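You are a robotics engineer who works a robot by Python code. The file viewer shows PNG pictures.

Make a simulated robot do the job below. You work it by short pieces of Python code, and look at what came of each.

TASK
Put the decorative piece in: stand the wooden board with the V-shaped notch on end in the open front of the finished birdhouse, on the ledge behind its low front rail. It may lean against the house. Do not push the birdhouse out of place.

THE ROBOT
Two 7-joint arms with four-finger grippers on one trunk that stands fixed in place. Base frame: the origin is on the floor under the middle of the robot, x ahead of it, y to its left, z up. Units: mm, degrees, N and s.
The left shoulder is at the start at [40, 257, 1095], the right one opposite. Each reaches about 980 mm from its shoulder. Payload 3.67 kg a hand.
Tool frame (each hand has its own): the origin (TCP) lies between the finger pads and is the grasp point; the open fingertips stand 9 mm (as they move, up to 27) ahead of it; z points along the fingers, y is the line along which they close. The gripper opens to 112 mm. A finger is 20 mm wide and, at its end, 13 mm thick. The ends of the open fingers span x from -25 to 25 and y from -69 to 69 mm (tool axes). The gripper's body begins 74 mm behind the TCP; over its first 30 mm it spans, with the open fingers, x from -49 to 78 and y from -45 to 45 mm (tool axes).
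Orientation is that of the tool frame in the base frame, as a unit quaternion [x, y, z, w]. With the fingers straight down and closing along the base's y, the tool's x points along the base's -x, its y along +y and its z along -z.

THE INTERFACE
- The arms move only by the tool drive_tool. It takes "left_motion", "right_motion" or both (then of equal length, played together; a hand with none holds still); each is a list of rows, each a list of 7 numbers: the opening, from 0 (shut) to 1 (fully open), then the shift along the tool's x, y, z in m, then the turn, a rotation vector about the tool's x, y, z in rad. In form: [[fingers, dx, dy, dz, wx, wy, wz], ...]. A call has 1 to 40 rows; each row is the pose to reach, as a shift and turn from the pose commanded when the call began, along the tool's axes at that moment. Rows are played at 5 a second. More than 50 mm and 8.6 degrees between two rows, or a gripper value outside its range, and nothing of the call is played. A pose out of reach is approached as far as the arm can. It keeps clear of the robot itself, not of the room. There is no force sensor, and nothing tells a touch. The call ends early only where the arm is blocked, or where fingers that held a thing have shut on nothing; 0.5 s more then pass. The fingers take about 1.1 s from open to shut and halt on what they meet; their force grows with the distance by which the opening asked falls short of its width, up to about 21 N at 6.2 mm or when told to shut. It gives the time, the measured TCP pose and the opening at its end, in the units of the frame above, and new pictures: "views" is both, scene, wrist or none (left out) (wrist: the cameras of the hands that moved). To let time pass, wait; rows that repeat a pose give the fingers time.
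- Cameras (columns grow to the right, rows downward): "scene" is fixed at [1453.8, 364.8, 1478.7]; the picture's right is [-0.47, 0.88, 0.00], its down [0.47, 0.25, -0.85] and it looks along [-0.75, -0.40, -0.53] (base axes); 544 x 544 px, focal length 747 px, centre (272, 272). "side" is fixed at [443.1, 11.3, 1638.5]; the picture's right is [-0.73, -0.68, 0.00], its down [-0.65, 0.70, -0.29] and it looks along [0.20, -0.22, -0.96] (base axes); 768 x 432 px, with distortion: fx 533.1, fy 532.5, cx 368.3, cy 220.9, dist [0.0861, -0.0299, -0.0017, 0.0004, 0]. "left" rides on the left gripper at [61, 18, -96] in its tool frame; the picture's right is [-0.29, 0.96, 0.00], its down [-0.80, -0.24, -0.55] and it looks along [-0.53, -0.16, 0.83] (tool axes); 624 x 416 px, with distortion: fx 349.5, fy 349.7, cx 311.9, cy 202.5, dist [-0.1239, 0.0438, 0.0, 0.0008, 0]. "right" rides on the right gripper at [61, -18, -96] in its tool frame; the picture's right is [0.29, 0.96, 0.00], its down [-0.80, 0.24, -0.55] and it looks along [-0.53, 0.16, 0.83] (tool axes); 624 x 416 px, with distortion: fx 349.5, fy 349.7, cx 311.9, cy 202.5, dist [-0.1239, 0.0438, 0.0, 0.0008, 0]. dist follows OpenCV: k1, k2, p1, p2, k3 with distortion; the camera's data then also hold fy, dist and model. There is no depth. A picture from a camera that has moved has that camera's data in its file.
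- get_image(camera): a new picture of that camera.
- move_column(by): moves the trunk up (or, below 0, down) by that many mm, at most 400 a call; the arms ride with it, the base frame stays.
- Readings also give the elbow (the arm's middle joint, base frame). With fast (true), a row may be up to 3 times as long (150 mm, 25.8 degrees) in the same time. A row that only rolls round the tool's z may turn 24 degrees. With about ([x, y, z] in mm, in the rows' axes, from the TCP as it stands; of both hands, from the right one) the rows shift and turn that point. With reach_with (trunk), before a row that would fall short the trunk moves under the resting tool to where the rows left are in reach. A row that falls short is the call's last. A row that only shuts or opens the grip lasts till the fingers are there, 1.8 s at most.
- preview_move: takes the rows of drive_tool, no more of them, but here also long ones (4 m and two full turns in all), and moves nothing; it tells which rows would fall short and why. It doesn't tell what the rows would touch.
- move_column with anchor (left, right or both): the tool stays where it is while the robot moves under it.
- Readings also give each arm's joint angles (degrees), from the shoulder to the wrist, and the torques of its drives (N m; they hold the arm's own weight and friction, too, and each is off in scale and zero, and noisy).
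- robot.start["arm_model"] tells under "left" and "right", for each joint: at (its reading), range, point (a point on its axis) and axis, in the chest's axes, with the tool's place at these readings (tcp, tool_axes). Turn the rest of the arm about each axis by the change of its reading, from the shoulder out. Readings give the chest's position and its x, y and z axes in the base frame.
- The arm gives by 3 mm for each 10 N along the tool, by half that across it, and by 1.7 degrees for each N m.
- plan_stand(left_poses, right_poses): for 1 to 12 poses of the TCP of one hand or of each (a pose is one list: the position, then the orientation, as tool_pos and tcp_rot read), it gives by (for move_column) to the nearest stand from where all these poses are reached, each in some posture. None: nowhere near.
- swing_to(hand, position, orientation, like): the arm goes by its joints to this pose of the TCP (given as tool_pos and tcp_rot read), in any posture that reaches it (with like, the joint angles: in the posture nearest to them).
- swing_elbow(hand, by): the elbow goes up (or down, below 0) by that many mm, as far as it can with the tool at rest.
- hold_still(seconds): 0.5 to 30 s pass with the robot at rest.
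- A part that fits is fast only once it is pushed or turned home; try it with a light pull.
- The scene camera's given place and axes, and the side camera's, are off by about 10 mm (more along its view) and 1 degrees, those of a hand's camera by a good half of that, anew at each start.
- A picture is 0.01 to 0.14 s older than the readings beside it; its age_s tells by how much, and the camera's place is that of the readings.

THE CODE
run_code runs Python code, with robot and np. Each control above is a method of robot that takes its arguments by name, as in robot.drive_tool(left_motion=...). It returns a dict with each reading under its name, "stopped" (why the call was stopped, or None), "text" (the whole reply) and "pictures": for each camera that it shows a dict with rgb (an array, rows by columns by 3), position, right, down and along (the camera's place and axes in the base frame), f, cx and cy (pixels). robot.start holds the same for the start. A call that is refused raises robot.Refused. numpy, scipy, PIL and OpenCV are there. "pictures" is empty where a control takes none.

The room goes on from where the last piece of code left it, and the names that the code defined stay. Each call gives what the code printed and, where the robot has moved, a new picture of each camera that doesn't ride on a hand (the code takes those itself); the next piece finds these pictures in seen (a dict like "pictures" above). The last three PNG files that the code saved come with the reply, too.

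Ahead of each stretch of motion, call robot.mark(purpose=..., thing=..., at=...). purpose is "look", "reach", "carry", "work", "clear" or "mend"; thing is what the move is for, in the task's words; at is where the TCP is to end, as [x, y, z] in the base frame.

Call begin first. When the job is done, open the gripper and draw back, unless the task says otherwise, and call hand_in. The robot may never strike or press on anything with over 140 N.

Request:
begin()

```text
The code runs in /workdir/runs/start0.
t: 0.0
left_tool_pos: [562.4, 134.4, 967.6]
left_tcp_rot: [0.0, 1.0, 0.001, 0.001]
left_finger_gap: 111.7
left_joint angles: [73.8, 33.7, -56.6, 98.6, 79.0, -115.3, 58.4]
left_joint torques: [26.53, -1.03, 17.3, 2.01, 0.03, -0.05, -0.05]
left_elbow: [339.3, 430.5, 1026.9]
right_tool_pos: [478.5, -337.8, 1070.0]
right_tcp_rot: [0.0, 1.0, 0.0, -0.001]
right_finger_gap: 111.8
right_joint angles: [92.8, 67.6, -65.0, 110.4, -78.7, 115.2, -134.4]
right_joint torques: [17.29, -0.63, 12.99, -1.28, 0.1, 0.07, -0.04]
right_elbow: [200.5, -568.9, 1118.5]
trunk travel left (down, up): [-215.0, 298.0]
chest position: [5.3, -0.5, 1094.2]
chest axes: [[1.0, 0.0, -0.0046], [0.0, 1.0, 0.0009], [0.0046, -0.0009, 1.0]]
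at 0 s; pictures: scene, side
```

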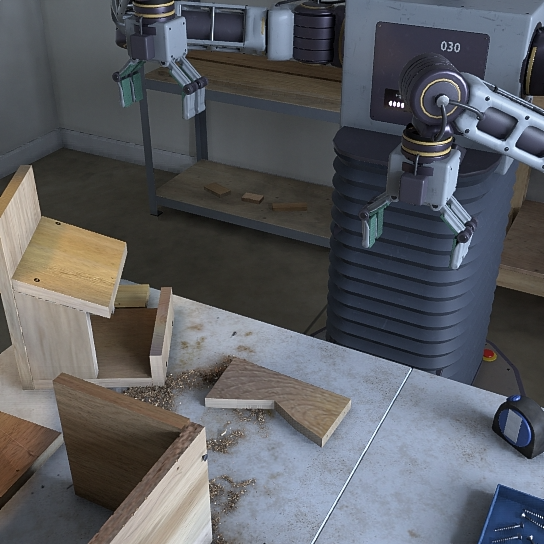

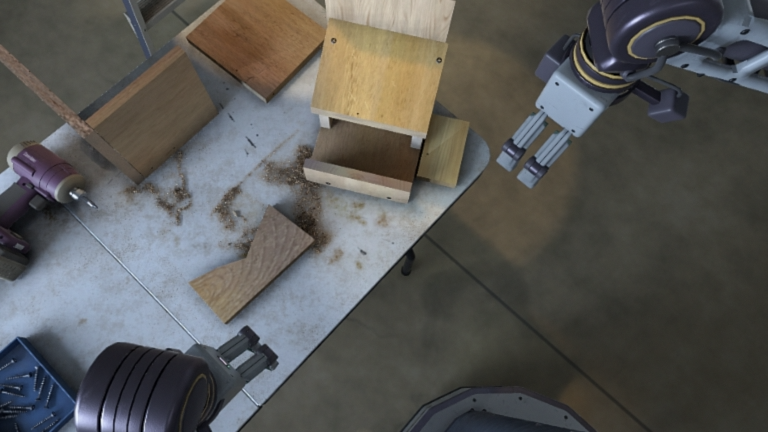

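```python
import cv2, json
from PIL import Image
S=robot.start
print(S.keys())
print(S['arm_model'])
P={}
for c in ['scene','side','left','right']:
    r=robot.get_image(camera=c)
    p=r['pictures'][c]; P[c]=p
    print(c,{k:v for k,v in p.items() if k!='rgb'})
    Image.fromarray(p['rgb']).save(f'{c}0.png')
def crop(p,box,s,name):
    im=Image.fromarray(p['rgb'] if isinstance(p,dict) else p).crop(box)
    im=im.resize((im.width*s,im.height*s),Image.BICUBIC); im.save(name)
crop(P['scene'],(0,150,380,470),3,'a.png')
```

```text
dict_keys(['stopped', 'text', 't', 'left_tool_pos', 'left_tcp_rot', 'left_finger_gap', 'left_joint angles', 'left_joint torques', 'left_elbow', 'right_tool_pos', 'right_tcp_rot', 'right_finger_gap', 'right_joint angles', 'right_joint torques', 'right_elbow', 'trunk travel left (down, up)', 'chest position', 'chest axes', 'pictures', 'arm_model'])
{'left': {'at': [73.79, 33.75, -56.62, 98.65, 78.96, -115.32, 58.39], 'range': [[-66.0, 170.0], [-23.0, 147.0], [-147.0, 147.0], [2.0, 144.0], [-164.0, 164.0], [-115.0, 115.0], [-172.0, 172.0]], 'point': [[35.0, 182.1, 0.9], [35.0, 257.5, 0.9], [119.3, 316.1, -23.3], [335.3, 430.3, -66.6], [423.9, 346.3, -16.7], [551.6, 137.2, 100.6], [552.1, 137.2, 45.6]], 'axis': [[0.0, -1.0, 0.0009], [0.2748, 0.0009, 0.9615], [-0.7995, -0.5553, 0.229], [0.0645, -0.4583, -0.8865], [-0.4702, 0.7696, -0.4321], [-0.8516, -0.5242, -0.0069], [-0.0084, 0.0005, 1.0]], 'slides': [False, False, False, False, False, False, False], 'tcp': [553.5, 137.1, -120.9], 'tool_axes': [[-1.0, 0.0, -0.0084], [0.0, 1.0, -0.0005], [0.0084, -0.0005, -1.0]]}, 'right': {'at': [92.81, 67.6, -64.97, 110.39, -78.72, 115.2, -134.42], 'range': [[-66.0, 170.0], [-23.0, 147.0], [-147.0, 147.0], [2.0, 144.0], [-164.0, 164.0], [-115.0, 115.0], [-172.0, 172.0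]], 'point': [[35.0, -180.1, 1.2], [35.0, -255.6, 1.3], [75.1, -353.0, 3.6], [195.0, -569.3, 23.9], [296.3, -510.8, 84.8], [467.6, -335.3, 201.7], [468.0, -335.3, 146.7]], 'axis': [[0.0, -1.0, 0.0009], [0.0536, -0.0009, -0.9986], [0.3805, -0.9246, 0.0213], [-0.4392, -0.1604, 0.884], [0.6303, 0.6461, 0.4304], [-0.7137, 0.7004, -0.0063], [0.008, -0.0007, -1.0]], 'slides': [False, False, False, False, False, False, False], 'tcp': [469.3, -335.5, -19.7], 'tool_axes': [[-1.0, 0.0007, -0.008], [0.0007, 1.0, -0.0007], [0.008, -0.0007, -1.0]]}}
scene {'position': array([1453.8,  364.8, 1478.7]), 'right': array([-0.4681,  0.8837,  0.    ]), 'down': array([ 0.4663,  0.247 , -0.8494]), 'along': array([-0.7506, -0.3976, -0.5277]), 'f': 747.3, 'cx': 272.0, 'cy': 272.0, 'age_s': 0.02}
side {'position': array([ 443.1,   11.3, 1638.5]), 'right': array([-0.7308, -0.6826,  0.    ]), 'down': array([-0.6523,  0.6983, -0.2946]), 'along': array([ 0.2011, -0.2153, -0.9556]), 'f': 533.1, 'cx': 368.3, 'cy': 220.9, 'fy': 532.5, 'dist': array([ 0.0861, -0.0299, -0.0017,  0.0004,  0.    ]), 'model': 'radial', 'age_s': 0.026}
left {'position': array([ 501.6,  152.3, 1065. ]), 'right': array([0.2876, 0.9577, 0.0025]), 'down': array([ 0.7978, -0.241 ,  0.5526]), 'along': array([ 0.5299, -0.1569, -0.8334]), 'f': 349.5, 'cx': 311.9, 'cy': 202.5, 'fy': 349.7, 'dist': array([-0.1239,  0.0438,  0.    ,  0.0008,  0.    ]), 'model': 'radial', 'age_s': 0.044}
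right {'position': array([ 418.1, -355.9, 1165.5]), 'right': array([-0.2874,  0.9578,  0.0021]), 'down': array([0.799 , 0.2385, 0.552 ]), 'along': array([ 0.5282,  0.1604, -0.8338]), 'f': 349.5, 'cx': 311.9, 'cy': 202.5, 'fy': 349.7, 'dist': array([-0.1239,  0.0438,  0.    ,  0.0008,  0.    ]), 'model': 'radial', 'age_s': 0.037}
at 0 s; pictures: left0.png, right0.png, a.png
```

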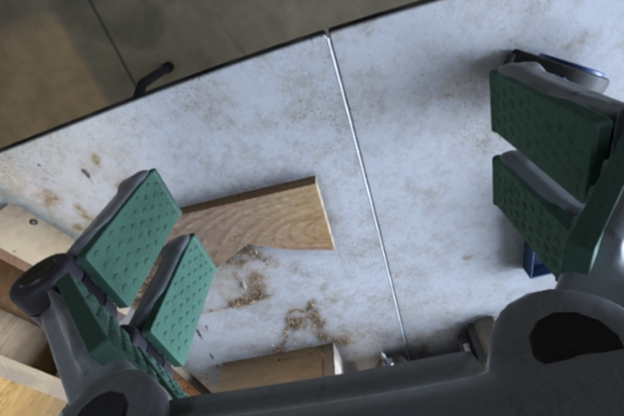

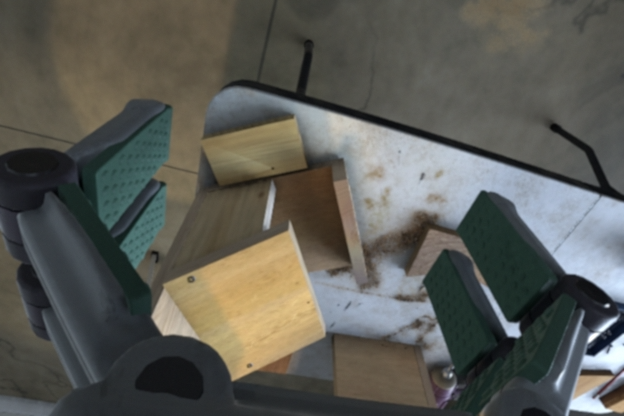

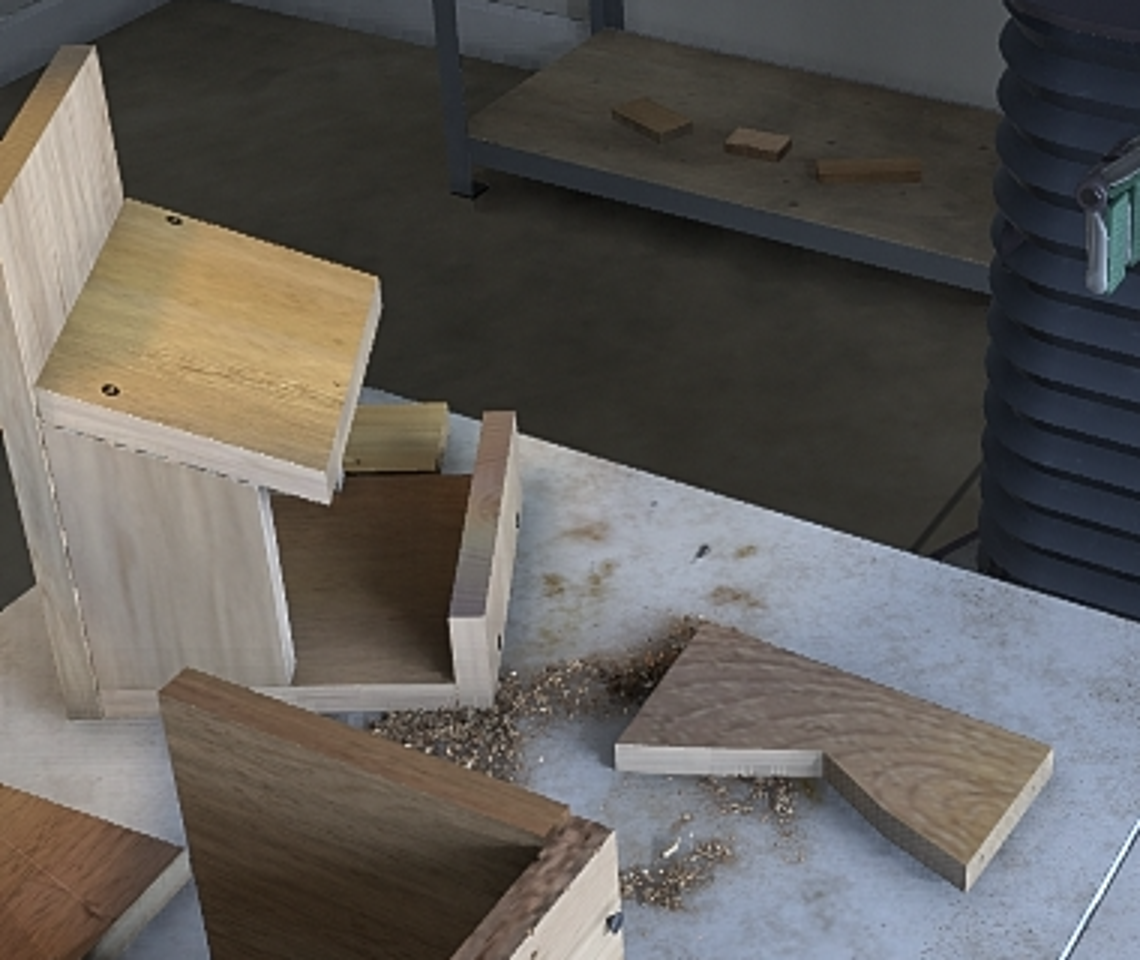

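```python
def cropg(p,box,s,name,step=20):
    from PIL import ImageDraw
    im=Image.fromarray(p['rgb'] if isinstance(p,dict) else p).crop(box)
    im=im.resize((im.width*s,im.height*s),Image.BICUBIC)
    d=ImageDraw.Draw(im)
    for x in range((box[0]//step+1)*step,box[2],step):
        X=(x-box[0]+0.5)*s; d.line([(X,0),(X,8)],fill=(255,0,0)); d.text((X+2,8),str(x),fill=(255,255,0))
    for y in range((box[1]//step+1)*step,box[3],step):
        Y=(y-box[1]+0.5)*s; d.line([(0,Y),(8,Y)],fill=(255,0,0)); d.text((10,Y-4),str(y),fill=(255,255,0))
    im.save(name)
cropg(P['side'],(280,0,500,220),5,'a.png')
cropg(P['side'],(170,180,340,340),6,'b.png')
cropg(P['right'],(140,90,500,400),3,'c.png')
```

```text
at 0 s; pictures: a.png, b.png, c.png
```

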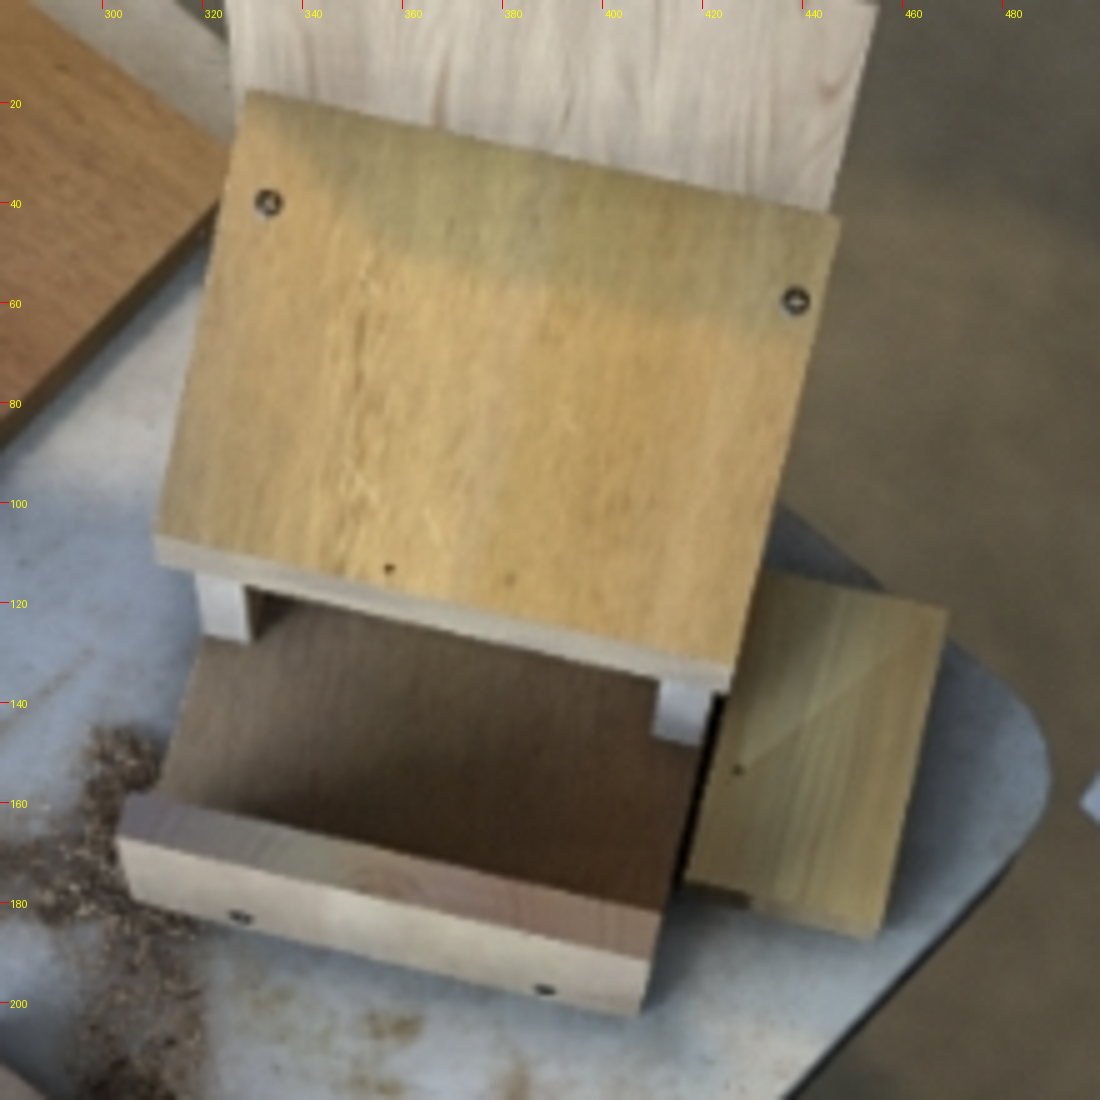

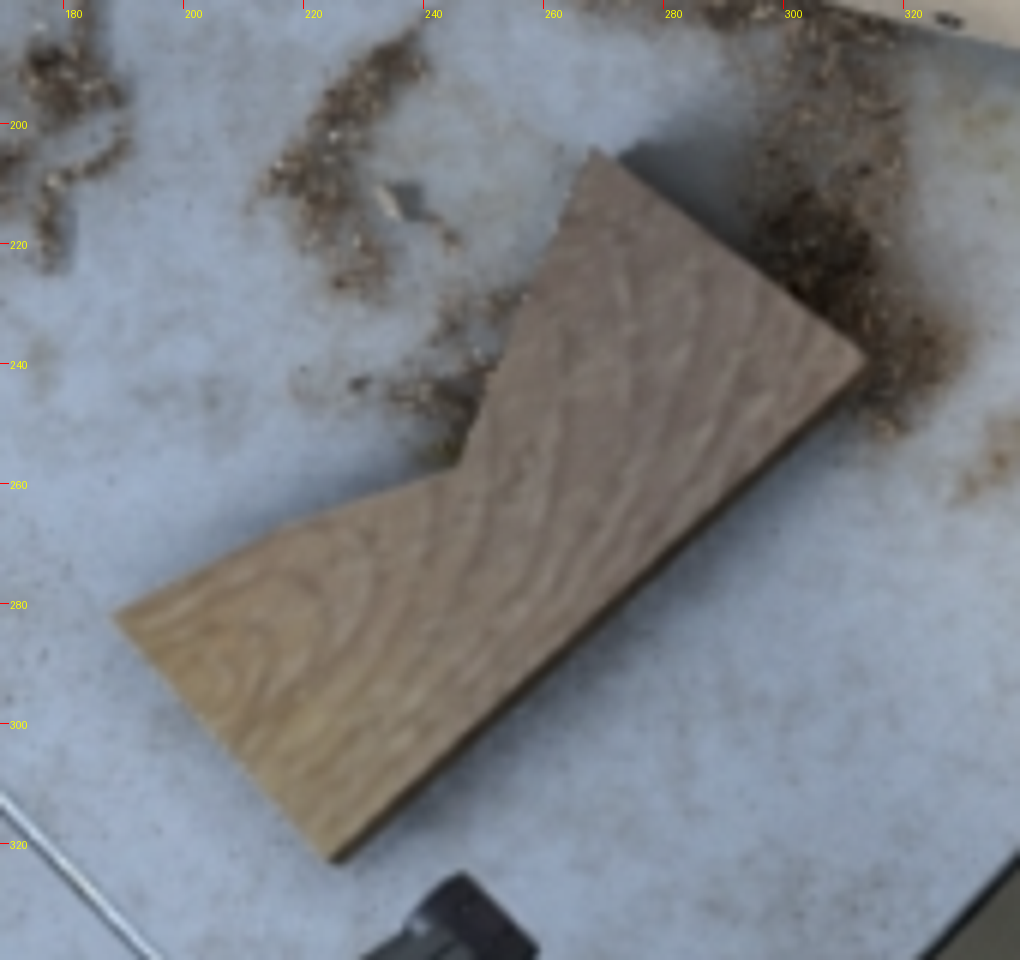

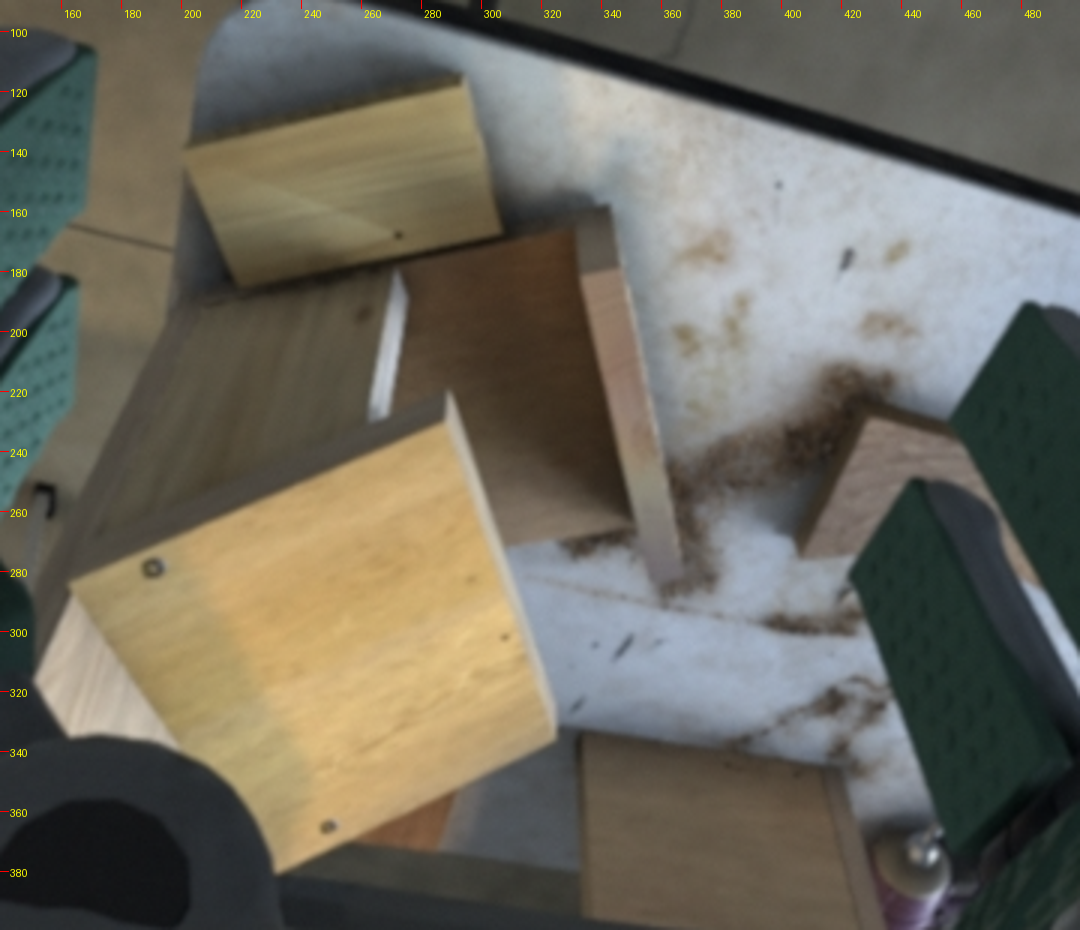

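```python
cropg(P['scene'],(0,200,200,400),5,'a.png')
cropg(P['scene'],(190,340,370,460),6,'b.png')
cropg(P['left'],(150,150,370,290),5,'c.png')
```

```text
at 0 s; pictures: a.png, b.png, c.png
```

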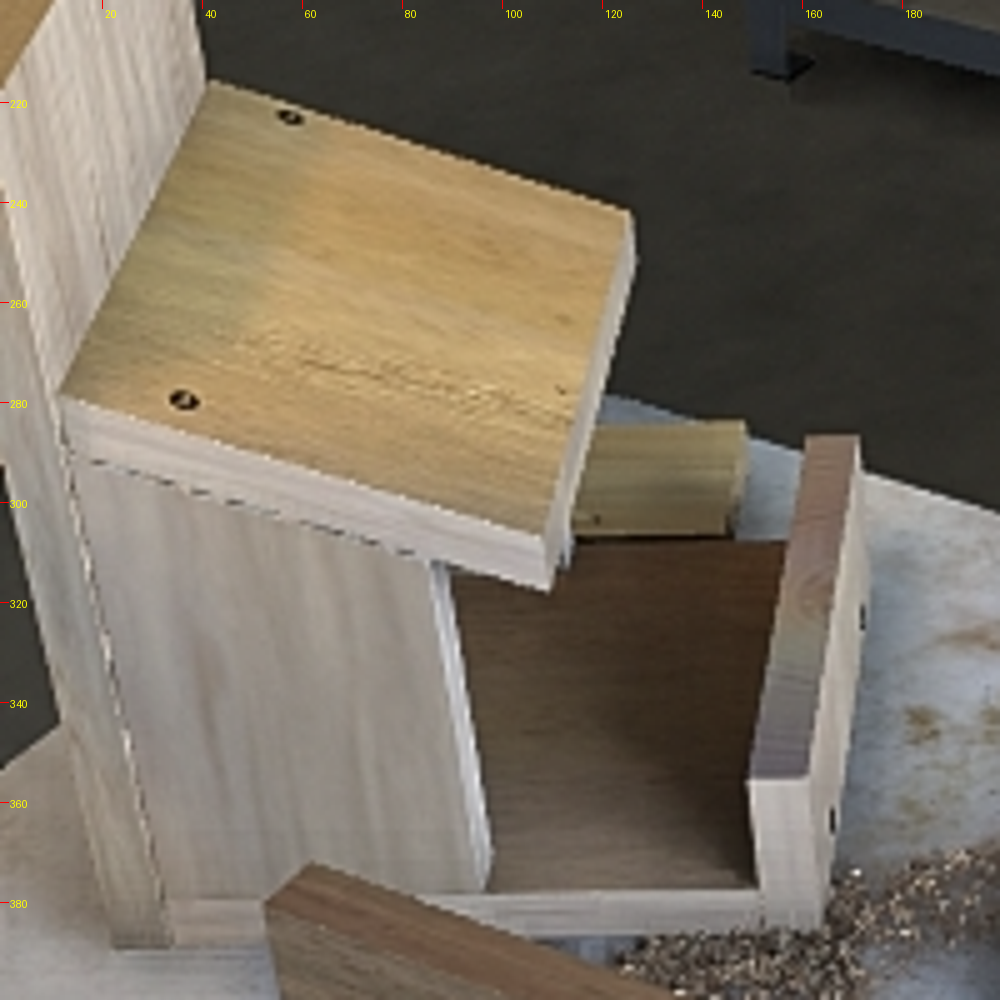

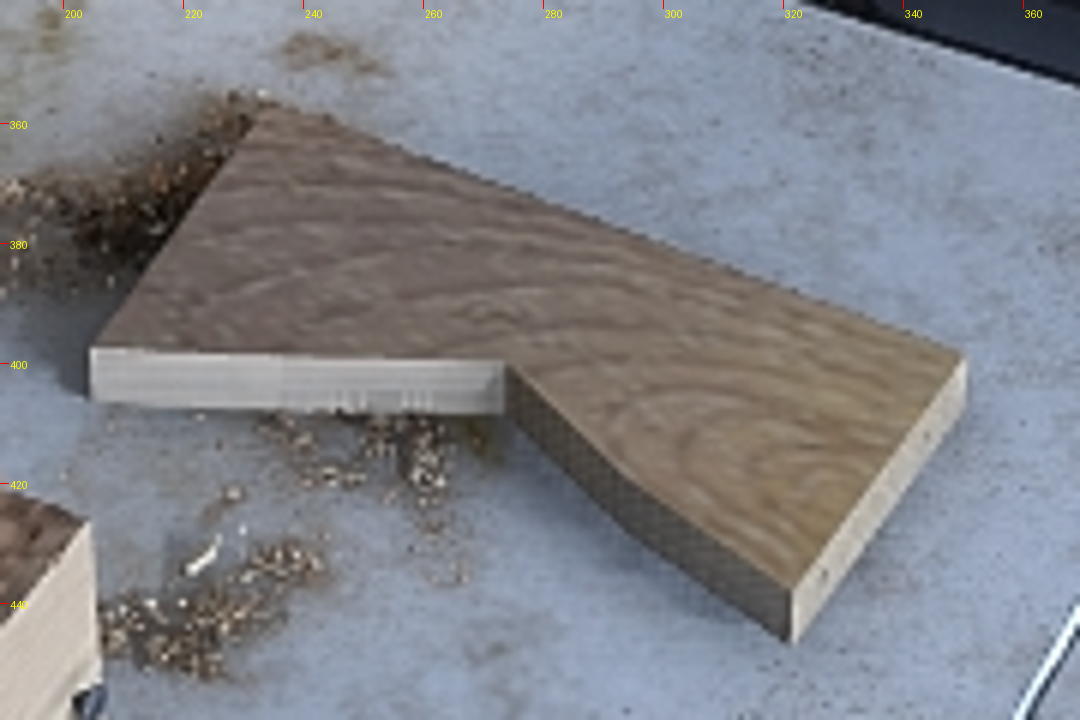

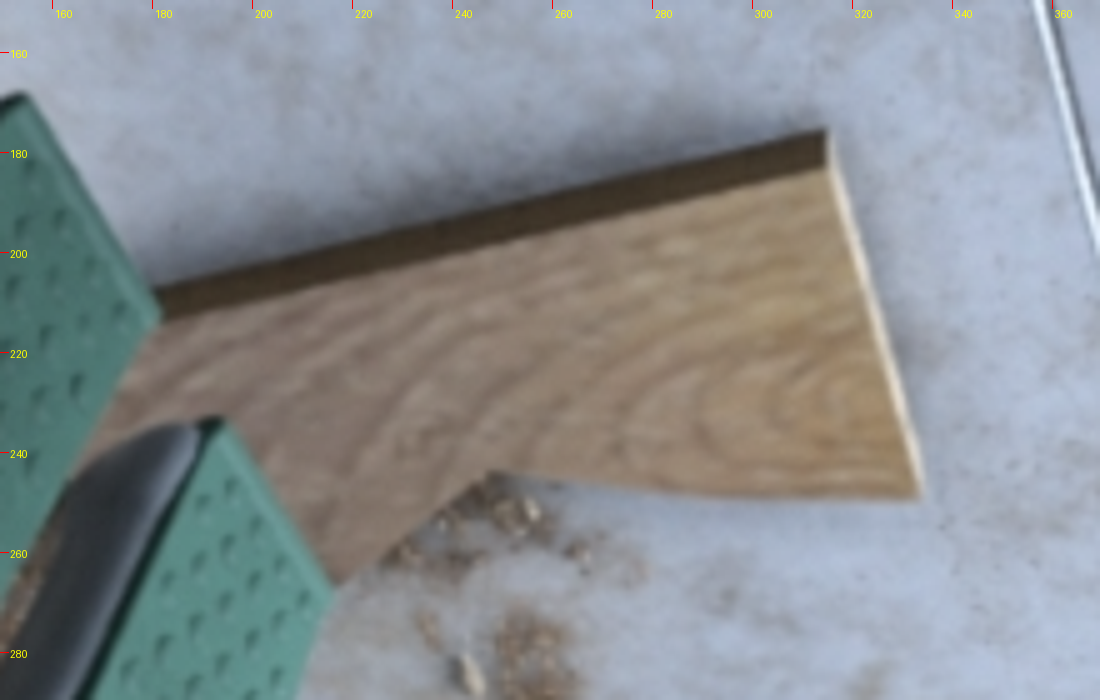

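```python
from scipy.spatial.transform import Rotation as Rot
from scipy.optimize import least_squares
np.set_printoptions(precision=1,suppress=True,linewidth=150)
def camR(p): 
    M=np.array([p['right'],p['down'],p['along']]).T
    U,_,Vt=np.linalg.svd(M); return U@Vt
def proj(p,X,d=np.zeros(6)):
    R=camR(p); pos=p['position']+R@d[:3]; R=R@Rot.from_rotvec(d[3:]).as_matrix()
    Xc=(np.atleast_2d(X)-pos)@R
    x=Xc[:,0]/Xc[:,2]; y=Xc[:,1]/Xc[:,2]
    if 'dist' in p:
        k1,k2,p1,p2,k3=p['dist']; r2=x*x+y*y; f=1+k1*r2+k2*r2**2+k3*r2**3
        x,y=x*f+2*p1*x*y+p2*(r2+2*x*x), y*f+p1*(r2+2*y*y)+2*p2*x*y
    return np.c_[p['f']*x+p['cx'],p.get('fy',p['f'])*y+p['cy']]
def ray(p,uv,d=np.zeros(6)):
    R=camR(p); pos=p['position']+R@d[:3]; R=R@Rot.from_rotvec(d[3:]).as_matrix()
    K=np.array([[p['f'],0,p['cx']],[0,p.get('fy',p['f']),p['cy']],[0,0,1]])
    xy=cv2.undistortPoints(np.array(uv,float).reshape(1,1,2),K,np.array(p.get('dist',np.zeros(5)),float)).ravel()
    v=R@np.r_[xy,1]; return pos,v/np.linalg.norm(v)
def onz(p,uv,z,d=np.zeros(6)):
    o,v=ray(p,uv,d); return o+v*(z-o[2])/v[2]
def cv_(b,s): return lambda X,Y:(b[0]+X/s-0.5,b[1]+Y/s-0.5)
sa=cv_((0,200),5); sb=cv_((190,340),6); lc=cv_((150,150),5); da=cv_((280,0),5); db=cv_((170,180),6); rc=cv_((140,90),3); s0=cv_((0,150),3)
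obs={
'A':{'scene':sb(262,108),'side':db(867,356),'right':rc(868,417)},
'B':{'scene':sb(965,353),'side':db(331,859),'left':lc(828,167)},
'C':{'scene':sb(792,590),'side':db(111,617),'left':lc(918,499)},
'N':{'scene':sb(505,361),'side':db(457,466),'left':lc(490,471)},
'D':{'scene':sb(91,347),'side':db(594,146),'right':rc(800,560)},
'Bb':{'scene':sb(966,403),'left':lc(826,128)},
'RFr':{'scene':sa(630,210),'side':da(733,665),'right':rc(446,421)},
'RFl':{'scene':sa(545,538),'side':da(154,535),'right':rc(556,739)},
'RBr':{'scene':sa(210,80),'side':da(840,218),'right':rc(69,585)},
'RBl':{'scene':sa(60,395),'side':da(247,90),'right':rc(276,875)},
'sr':{'scene':sa(290,117),'side':da(795,300),'right':rc(153,568)},
'sl':{'scene':sa(184,400),'side':da(268,203),'right':rc(328,827)},
'RFbr':{'scene':sa(636,262),'side':da(728,692),'right':rc(450,391)},
'RFbl':{'scene':sa(550,591),'side':da(158,564)},
'rin_r':{'scene':sa(806,436),'side':da(661,913),'right':rc(582,275)},
'rout_r':{'scene':sa(859,436),'side':da(651,960),'right':rc(622,268)},
'rin_l':{'scene':sa(750,778),'side':da(129,794)},
'rout_l':{'scene':sa(808,778),'side':da(116,838)},
'rb_l':{'scene':sa(822,928),'side':da(133,903)},
'rb_r':{'side':da(640,1016),'right':rc(609,205)},
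'w_l':{'scene':sa(487,891),'side':da(203,636)},
'w_r':{'side':da(699,745),'right':rc(397,270)},
'wi_r':{'side':da(653,738),'right':rc(408,298)},
'chip':{'scene':sb(203,559),'side':db(390,203),'left':lc(468,673)},
'spot':{'scene':s0(702,551),'right':rc(847,260)},
'knot':{'scene':sa(562,389),'side':da(389,569),'right':rc(505,637)},
'knot2':{'scene':sa(597,519),'side':da(738,770),'right':rc(398,235)},
}
def tri(o,views,D):
    A=np.zeros((3,3));b=np.zeros(3)
    for c,uv in o.items():
        p,v=ray(views[c],uv,D[c.split('_')[0]]); M=np.eye(3)-np.outer(v,v); A+=M;b+=M@p
    return np.linalg.solve(A,b)
cams=['scene','side','left','right']
def BA(obs,views,extra=None):
    names=list(obs)
    D0={c:np.zeros(6) for c in cams}
    X0=np.array([tri(obs[n],views,D0) for n in names])
    sig={'scene':np.r_[7,7,12,[np.radians(.7)]*3],'side':np.r_[7,7,12,[np.radians(.7)]*3],'left':np.r_[4,4,6,[np.radians(.4)]*3],'right':np.r_[4,4,6,[np.radians(.4)]*3]}
    def un(x):
        return {c:x[6*i:6*i+6]*sig[c] for i,c in enumerate(cams)},dict(zip(names,x[24:].reshape(-1,3)))
    def f(x):
        D,X=un(x); r=[x[:24]]
        for n in names:
            for c,uv in obs[n].items(): r.append((proj(views[c],X[n],D[c.split('_')[0]])[0]-uv)/0.6)
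        if extra: r.append(extra(X))
        return np.concatenate(r)
    s=least_squares(f,np.r_[np.zeros(24),X0.ravel()],loss='soft_l1',f_scale=2)
    D,X=un(s.x)
    for c in cams: print(c,D[c][:3],np.degrees(D[c][3:]).round(2).tolist())
    for n in names: print(n,X[n],[round(float(np.linalg.norm(proj(views[c],X[n],D[c.split('_')[0]])[0]-uv)),1) for c,uv in obs[n].items()])
    return D,X
def extra(X):
    r=[]
    for g in (['A','B','C','N','D'],['Bb','rb_l','rb_r','spot'],['RFr','RFl'],['RBr','RBl'],['sr','sl'],['rin_r','rout_r','rin_l','rout_l'],['w_l','w_r','wi_r']):
        z=np.array([X[n][2] for n in g]); r+=list((z-z.mean())/0.7)
    return np.array(r)
views=dict(P)
D,X=BA(obs,views,extra)
```

```text
scene [ 6.6 -0.4 -8.7] [-0.13, 0.56, -0.01]
side [-5.4  3.2 10.2] [-0.08, 0.11, -0.32]
left [-2.5  2.4  2.2] [-0.13, 0.11, -0.2]
right [ 0.  -1.8 -3.2] [-0.2, -0.03, 0.45]
A [673.  -95.6 758.3] [0.7, 0.3, 0.4]
B [677.6 101.2 758.8] [0.3, 0.5, 0.5]
C [769.1  96.8 758.8] [0.2, 0.3, 0.2]
N [732.4   4.9 759.1] [0.4, 0.1, 0.2]
D [773.5 -85.9 758.8] [0.1, 0.2, 0.1]
Bb [677.1 101.6 743. ] [0.3, 0.2]
RFr [ 634.  -316.2  885.4] [0.2, 0.2, 0.1]
RFl [ 794.6 -225.7  885.2] [0.4, 0.2, 0.4]
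RBr [ 696.4 -425.4  934.7] [0.3, 0.2, 0.1]
RBl [ 856.4 -334.5  934.8] [0.2, 0.4, 0.5]
sr [ 690.8 -400.7  924.9] [0.3, 0.2, 0.2]
sl [ 830.2 -316.9  923.9] [0.2, 0.2, 0.3]
RFbr [ 634.3 -315.8  867.1] [0.3, 0.4, 0.2]
RFbl [ 794.8 -225.5  866.7] [0.1, 0.1]
rin_r [ 612.5 -269.8  800.4] [0.1, 0.4, 0.4]
rout_r [ 604.3 -255.   800.4] [0.4, 0.3, 0.1]
rin_l [ 771.8 -179.4  800.4] [0.2, 0.2]
rout_l [ 763.6 -164.8  800.3] [0.1, 0.1]
rb_l [ 763.6 -164.5  742.9] [0.3, 0.3]
rb_r [ 604.6 -255.8  743. ] [0.3, 0.3]
w_l [ 811.9 -250.3  759.6] [0.1, 0.1]
w_r [ 654.3 -340.5  759.6] [0.2, 0.1]
wi_r [ 667.7 -332.   759.4] [0.2, 0.2]
chip [808.5 -35.2 742.9] [0.4, 0.3, 0.4]
spot [ 600.5 -138.2  742.6] [0.3, 0.2]
knot [ 732.7 -267.   887.3] [0.1, 0.1, 0.2]
knot2 [ 637.6 -343.5  758.5] [0.4, 0.2, 0.3]
at 0 s; pictures: none, as the robot has not moved
```

```python
from scipy.spatial.transform import Slerp
def unit(v): v=np.array(v,float); return v/np.linalg.norm(v)
def geom(X):
    u=X['B']-X['A']; u[2]=0; u=unit(u); v=np.array([u[1],-u[0],0])
    w=sum(X[a]-X[b] for a,b in [('RFl','RFr'),('rin_l','rin_r'),('rout_l','rout_r'),('RBl','RBr'),('w_l','w_r')]); w[2]=0; w=unit(w); n=np.array([-w[1],w[0],0])
    return u,v,w,n
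u,v,w,n=geom(X)
K=tri({'scene':sb(622,470),'side':db(280,525)},views,D)
for k,p in list((k,X[k]) for k in 'ABCND')+[('K',K)]: print(k,np.array([(p-X['A'])@u,(p-X['A'])@v,p[2]]))
O=(X['rin_l']+X['rin_r'])/2; print('O',O,w.round(3).tolist(),n.round(3).tolist())
for k in ['RFr','RFl','RFbr','RFbl','rin_r','rin_l','rout_r','rout_l','w_l','w_r','wi_r']: print(k,np.array([(X[k]-O)@w,(X[k]-O)@n,X[k][2]]))
print('L piece',tri({'scene':sa(310,862),'side':(181,46)},views,D),tri({'scene':s0(568,806),'side':(88,122)},views,D))
def Rxz(x,z):
    z=unit(z); x=unit(np.array(x)-np.dot(x,z)*z); return Rot.from_matrix(np.c_[x,np.cross(z,x),z])
p0=np.array(S['left_tool_pos']); R0=Rot.from_quat(S['left_tcp_rot'])
Rg=Rxz(-u,[0,0,-1]); pg=X['A']+u*102+v*34; pg[2]=768
a=np.radians(9); up=np.array([0,0,1.])
Rp=Rxz(up*np.cos(a)-n*np.sin(a),-n*np.cos(a)-up*np.sin(a)); pp=O+n*(-25); pp[2]=858
def rows_from(p0,R0,poses):
    return [[float(g)]+list(R0.inv().apply(p-p0)/1000)+list((R0.inv()*R).as_rotvec()) for g,p,R in poses]
poses=[(0.82,pg+[0,0,60],Rg),(0.82,pg,Rg),(0.5,pg+[0,0,60],Rg),(0.5,pp+[0,0,80]+n*80,Rp),(0.5,pp+[0,0,70],Rp),(0.5,pp,Rp),(0.8,pp-Rp.apply([0,0,100]),Rp)]
print(pg,pp)
r=robot.preview_move(left_motion=rows_from(p0,R0,poses)); print(r)
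```

```text
A [  0.    0.  758.3]
B [196.8   0.  758.8]
C [194.6  91.6 758.8]
N [101.8  57.1 759.1]
D [ 12.  100.2 758.8]
K [145.5  78.4 761.9]
O [ 692.1 -224.6  800.4] [0.87, 0.494, 0.0] [-0.494, 0.87, 0.0]
RFr [-95.8 -51.  885.4]
RFl [ 88.6 -51.5 885.2]
RFbr [-95.3 -50.8 867.1]
RFbl [ 88.9 -51.5 866.7]
rin_r [-91.6   0.  800.4]
rin_l [ 91.6  -0.  800.4]
rout_r [-91.4  16.9 800.4]
rout_l [ 91.6  16.6 800.3]
w_l [ 91.5 -81.5 759.6]
w_r [-90.1 -82.1 759.6]
wi_r [-74.3 -81.4 759.4]
L piece [ 977.5 -145.7  933.6] [975.5  25.7 935. ]
[709.4   5.6 768. ] [ 704.5 -246.3  858. ]
{'stopped': None, 'text': 'every row is in reach', 'every row is in reach': '', 'pictures': {}}
at 0 s; pictures: scene, side
```

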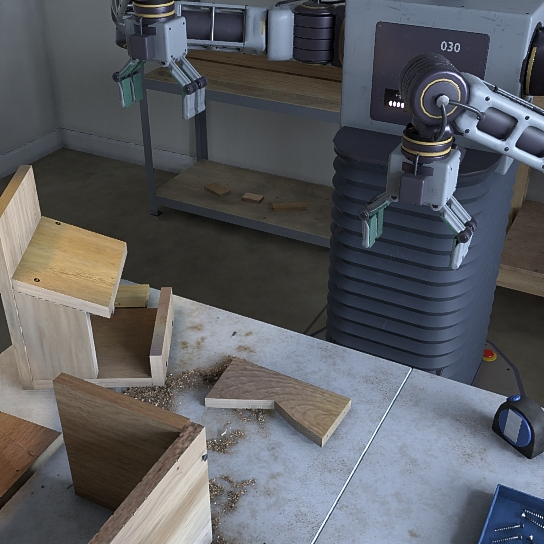

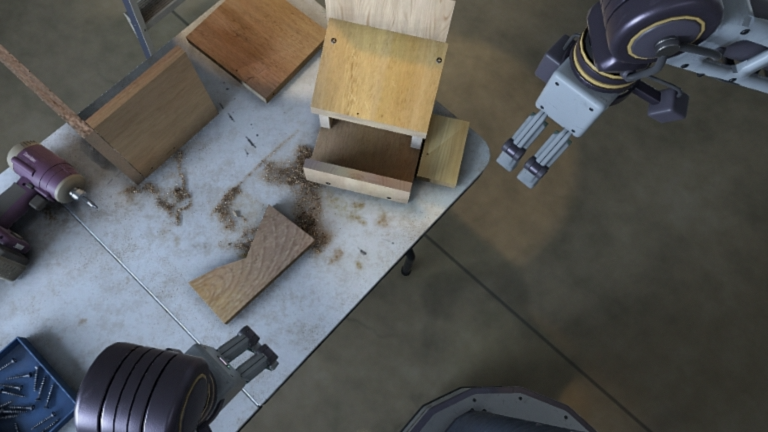

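```python
cmd={'p':p0.copy(),'R':R0,'g':1.0}
def prof(N,ramp=2):
    vv=np.array([min(1,(i+1)/(ramp+1),(N-i)/(ramp+1)) for i in range(N)]); return np.cumsum(vv)/vv.sum()
def line(pa,Ra,ga,pb,Rb,gb,N,ramp=2):
    sl=Slerp([0,1],Rot.concatenate([Ra,Rb]))
    return [(ga+(gb-ga)*s,pa+(pb-pa)*s,sl(min(s,1))) for s in prof(N,ramp)]
def check(poses):
    pp_,RR=cmd['p'],cmd['R']; m=[]
    for g,p,R in poses:
        m.append((np.linalg.norm(p-pp_),np.degrees((RR.inv()*R).magnitude()))); pp_,RR=p,R
    return np.array(m)
def play(poses,views='both'):
    r=robot.drive_tool(left_motion=rows_from(cmd['p'],cmd['R'],poses),views=views)
    cmd.update(g=poses[-1][0],p=poses[-1][1].copy(),R=poses[-1][2])
    print(r['text']); print('stopped',r['stopped'],'err',np.array(r['left_tool_pos'])-cmd['p'],np.degrees((Rot.from_quat(r['left_tcp_rot'])*cmd['R'].inv()).as_rotvec()))
    return r
ph=pg+[0,0,55]
poses=line(cmd['p'],cmd['R'],1.0,ph,Rg,0.8,14)
# arc: come down more steeply at the end
ss=prof(14); c=np.array([ph[0],ph[1],910.])
poses=[(g,(1-s)**2*p0+2*s*(1-s)*c+s*s*ph,R) for (g,p,R),s in zip(poses,ss)]
print(check(poses).max(0), robot.preview_move(left_motion=rows_from(cmd['p'],cmd['R'],poses))['text'])
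robot.mark(purpose='reach',thing='wooden board with the V-shaped notch',at=[float(x) for x in pg])
r1=play(poses)
print(r1['pictures'].keys())
cropg(r1['pictures']['left'],(0,0,624,416),2,'a.png',step=50)
```

```text
[30.3  7.4] every row is in reach
t: 4.0
left_tool_pos: [707.6, 7.5, 824.6]
left_tcp_rot: [-0.699, 0.715, -0.001, -0.003]
left_finger_gap: 90.3
left_joint angles: [80.1, 5.6, -77.2, 49.8, 75.2, -92.2, 131.5]
left_joint torques: [32.71, -2.03, 14.28, 2.42, -0.07, -0.09, 0.01]
left_elbow: [389.4, 259.1, 1041.8]
right_tool_pos: [478.5, -338.0, 1069.8]
right_tcp_rot: [0.0, 1.0, 0.0, -0.001]
right_finger_gap: 111.8
right_joint angles: [92.9, 67.5, -64.9, 110.4, -78.6, 115.3, -134.3]
right_joint torques: [17.09, -0.74, 12.62, -0.98, 0.01, 0.08, -0.02]
right_elbow: [202.2, -572.4, 1116.2]
left joints allow a turn about the tool's z of: [300.0, -40.0]
trunk travel left (down, up): [-215.0, 298.0]
chest position: [5.8, -3.3, 1094.2]
chest axes: [[1.0, 0.0, -0.0051], [0.0, 1.0, 0.0017], [0.0051, -0.0017, 1.0]]
stopped None err [-1.8  1.9  1.6] [-0.3  0.2  0. ]
dict_keys(['scene', 'left'])
at 4 s; pictures: scene, side, a.png
```

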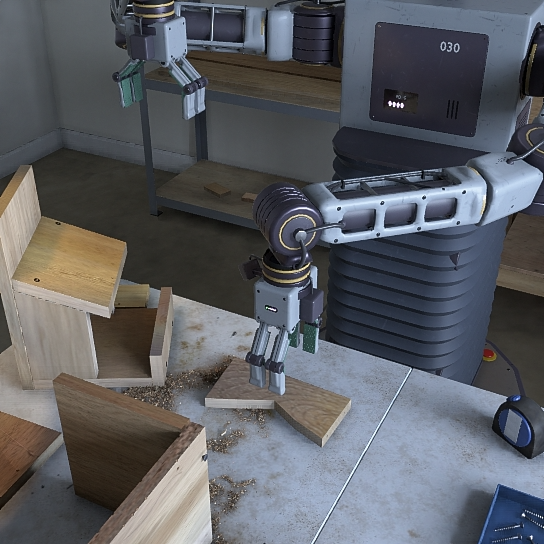

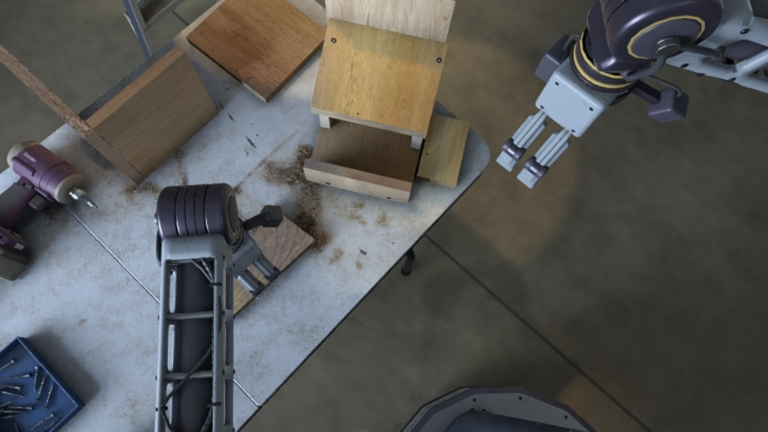

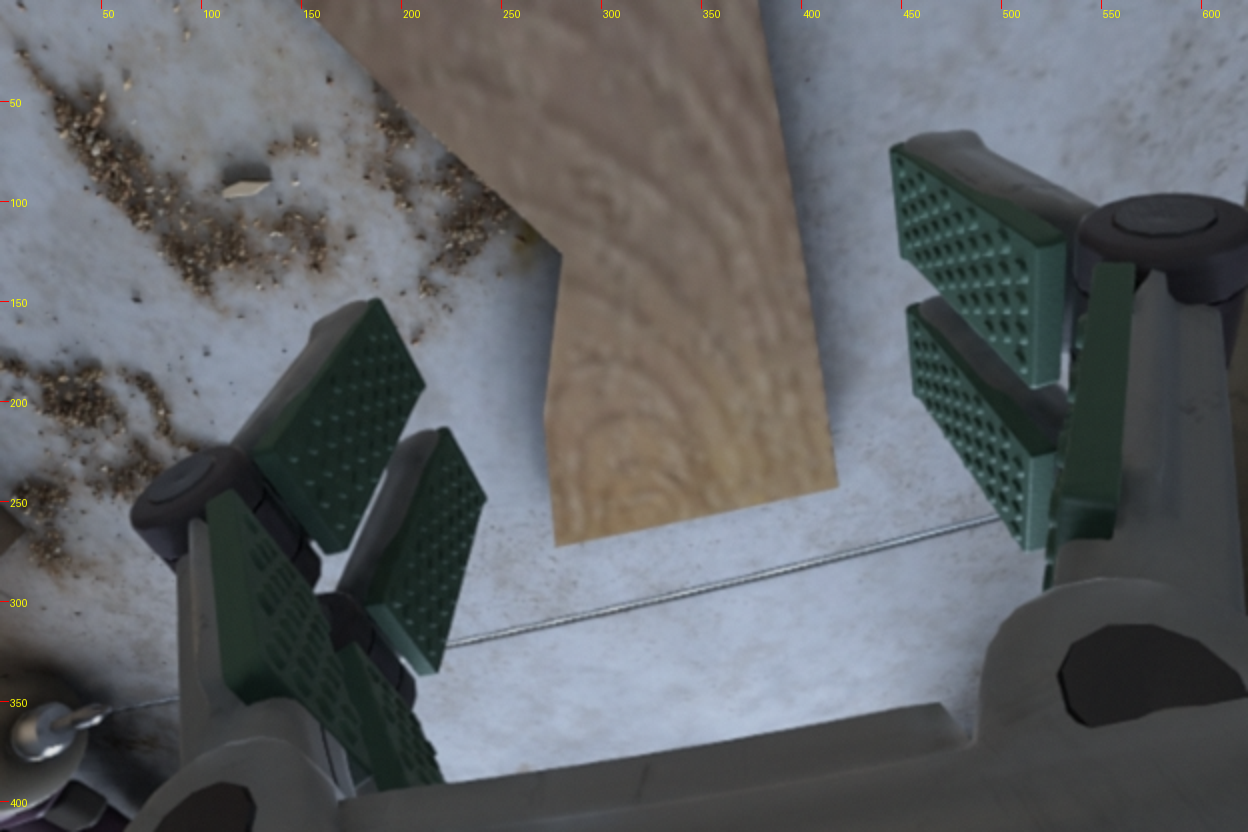

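```python
g1=robot.get_image(camera='left'); print(g1['text'])
L1=g1['pictures']['left']; print({k:v for k,v in L1.items() if k!='rgb'})
print({k:v for k,v in r1['pictures']['left'].items() if k!='rgb'})
for k in ['N','B','C','chip']: print(k,(proj(L1,X[k],D['left'])[0]+.5)*2)
SC1=seen['scene']; SD1=seen['side']
cropg(SC1,(230,290,340,410),8,'a.png',step=10)
cropg(P['left'],(100,40,560,300),3,'b.png')
cropg(L1,(140,50,500,290),4,'c.png')
```

```text
taken
{'position': array([688.9, -53. , 921.7]), 'right': array([-1. ,  0.3,  0. ]), 'down': array([0.3, 0.8, 0.5]), 'along': array([ 0.2,  0.5, -0.8]), 'f': 349.5, 'cx': 311.9, 'cy': 202.5, 'fy': 349.7, 'dist': array([-0.1,  0. ,  0. ,  0. ,  0. ]), 'model': 'radial', 'age_s': 0.032}
{'position': array([688.9, -53. , 921.7]), 'right': array([-1. ,  0.3,  0. ]), 'down': array([0.3, 0.8, 0.5]), 'along': array([ 0.2,  0.5, -0.8]), 'f': 349.5, 'cx': 311.9, 'cy': 202.5, 'fy': 349.7, 'dist': array([-0.1,  0. ,  0. ,  0. ,  0. ]), 'model': 'radial', 'age_s': 0.032}
N [538.3 264.1]
B [821.  494.4]
C [538.6 551.1]
chip [225.5 194.2]
at 4 s; pictures: a.png, b.png, c.png
```

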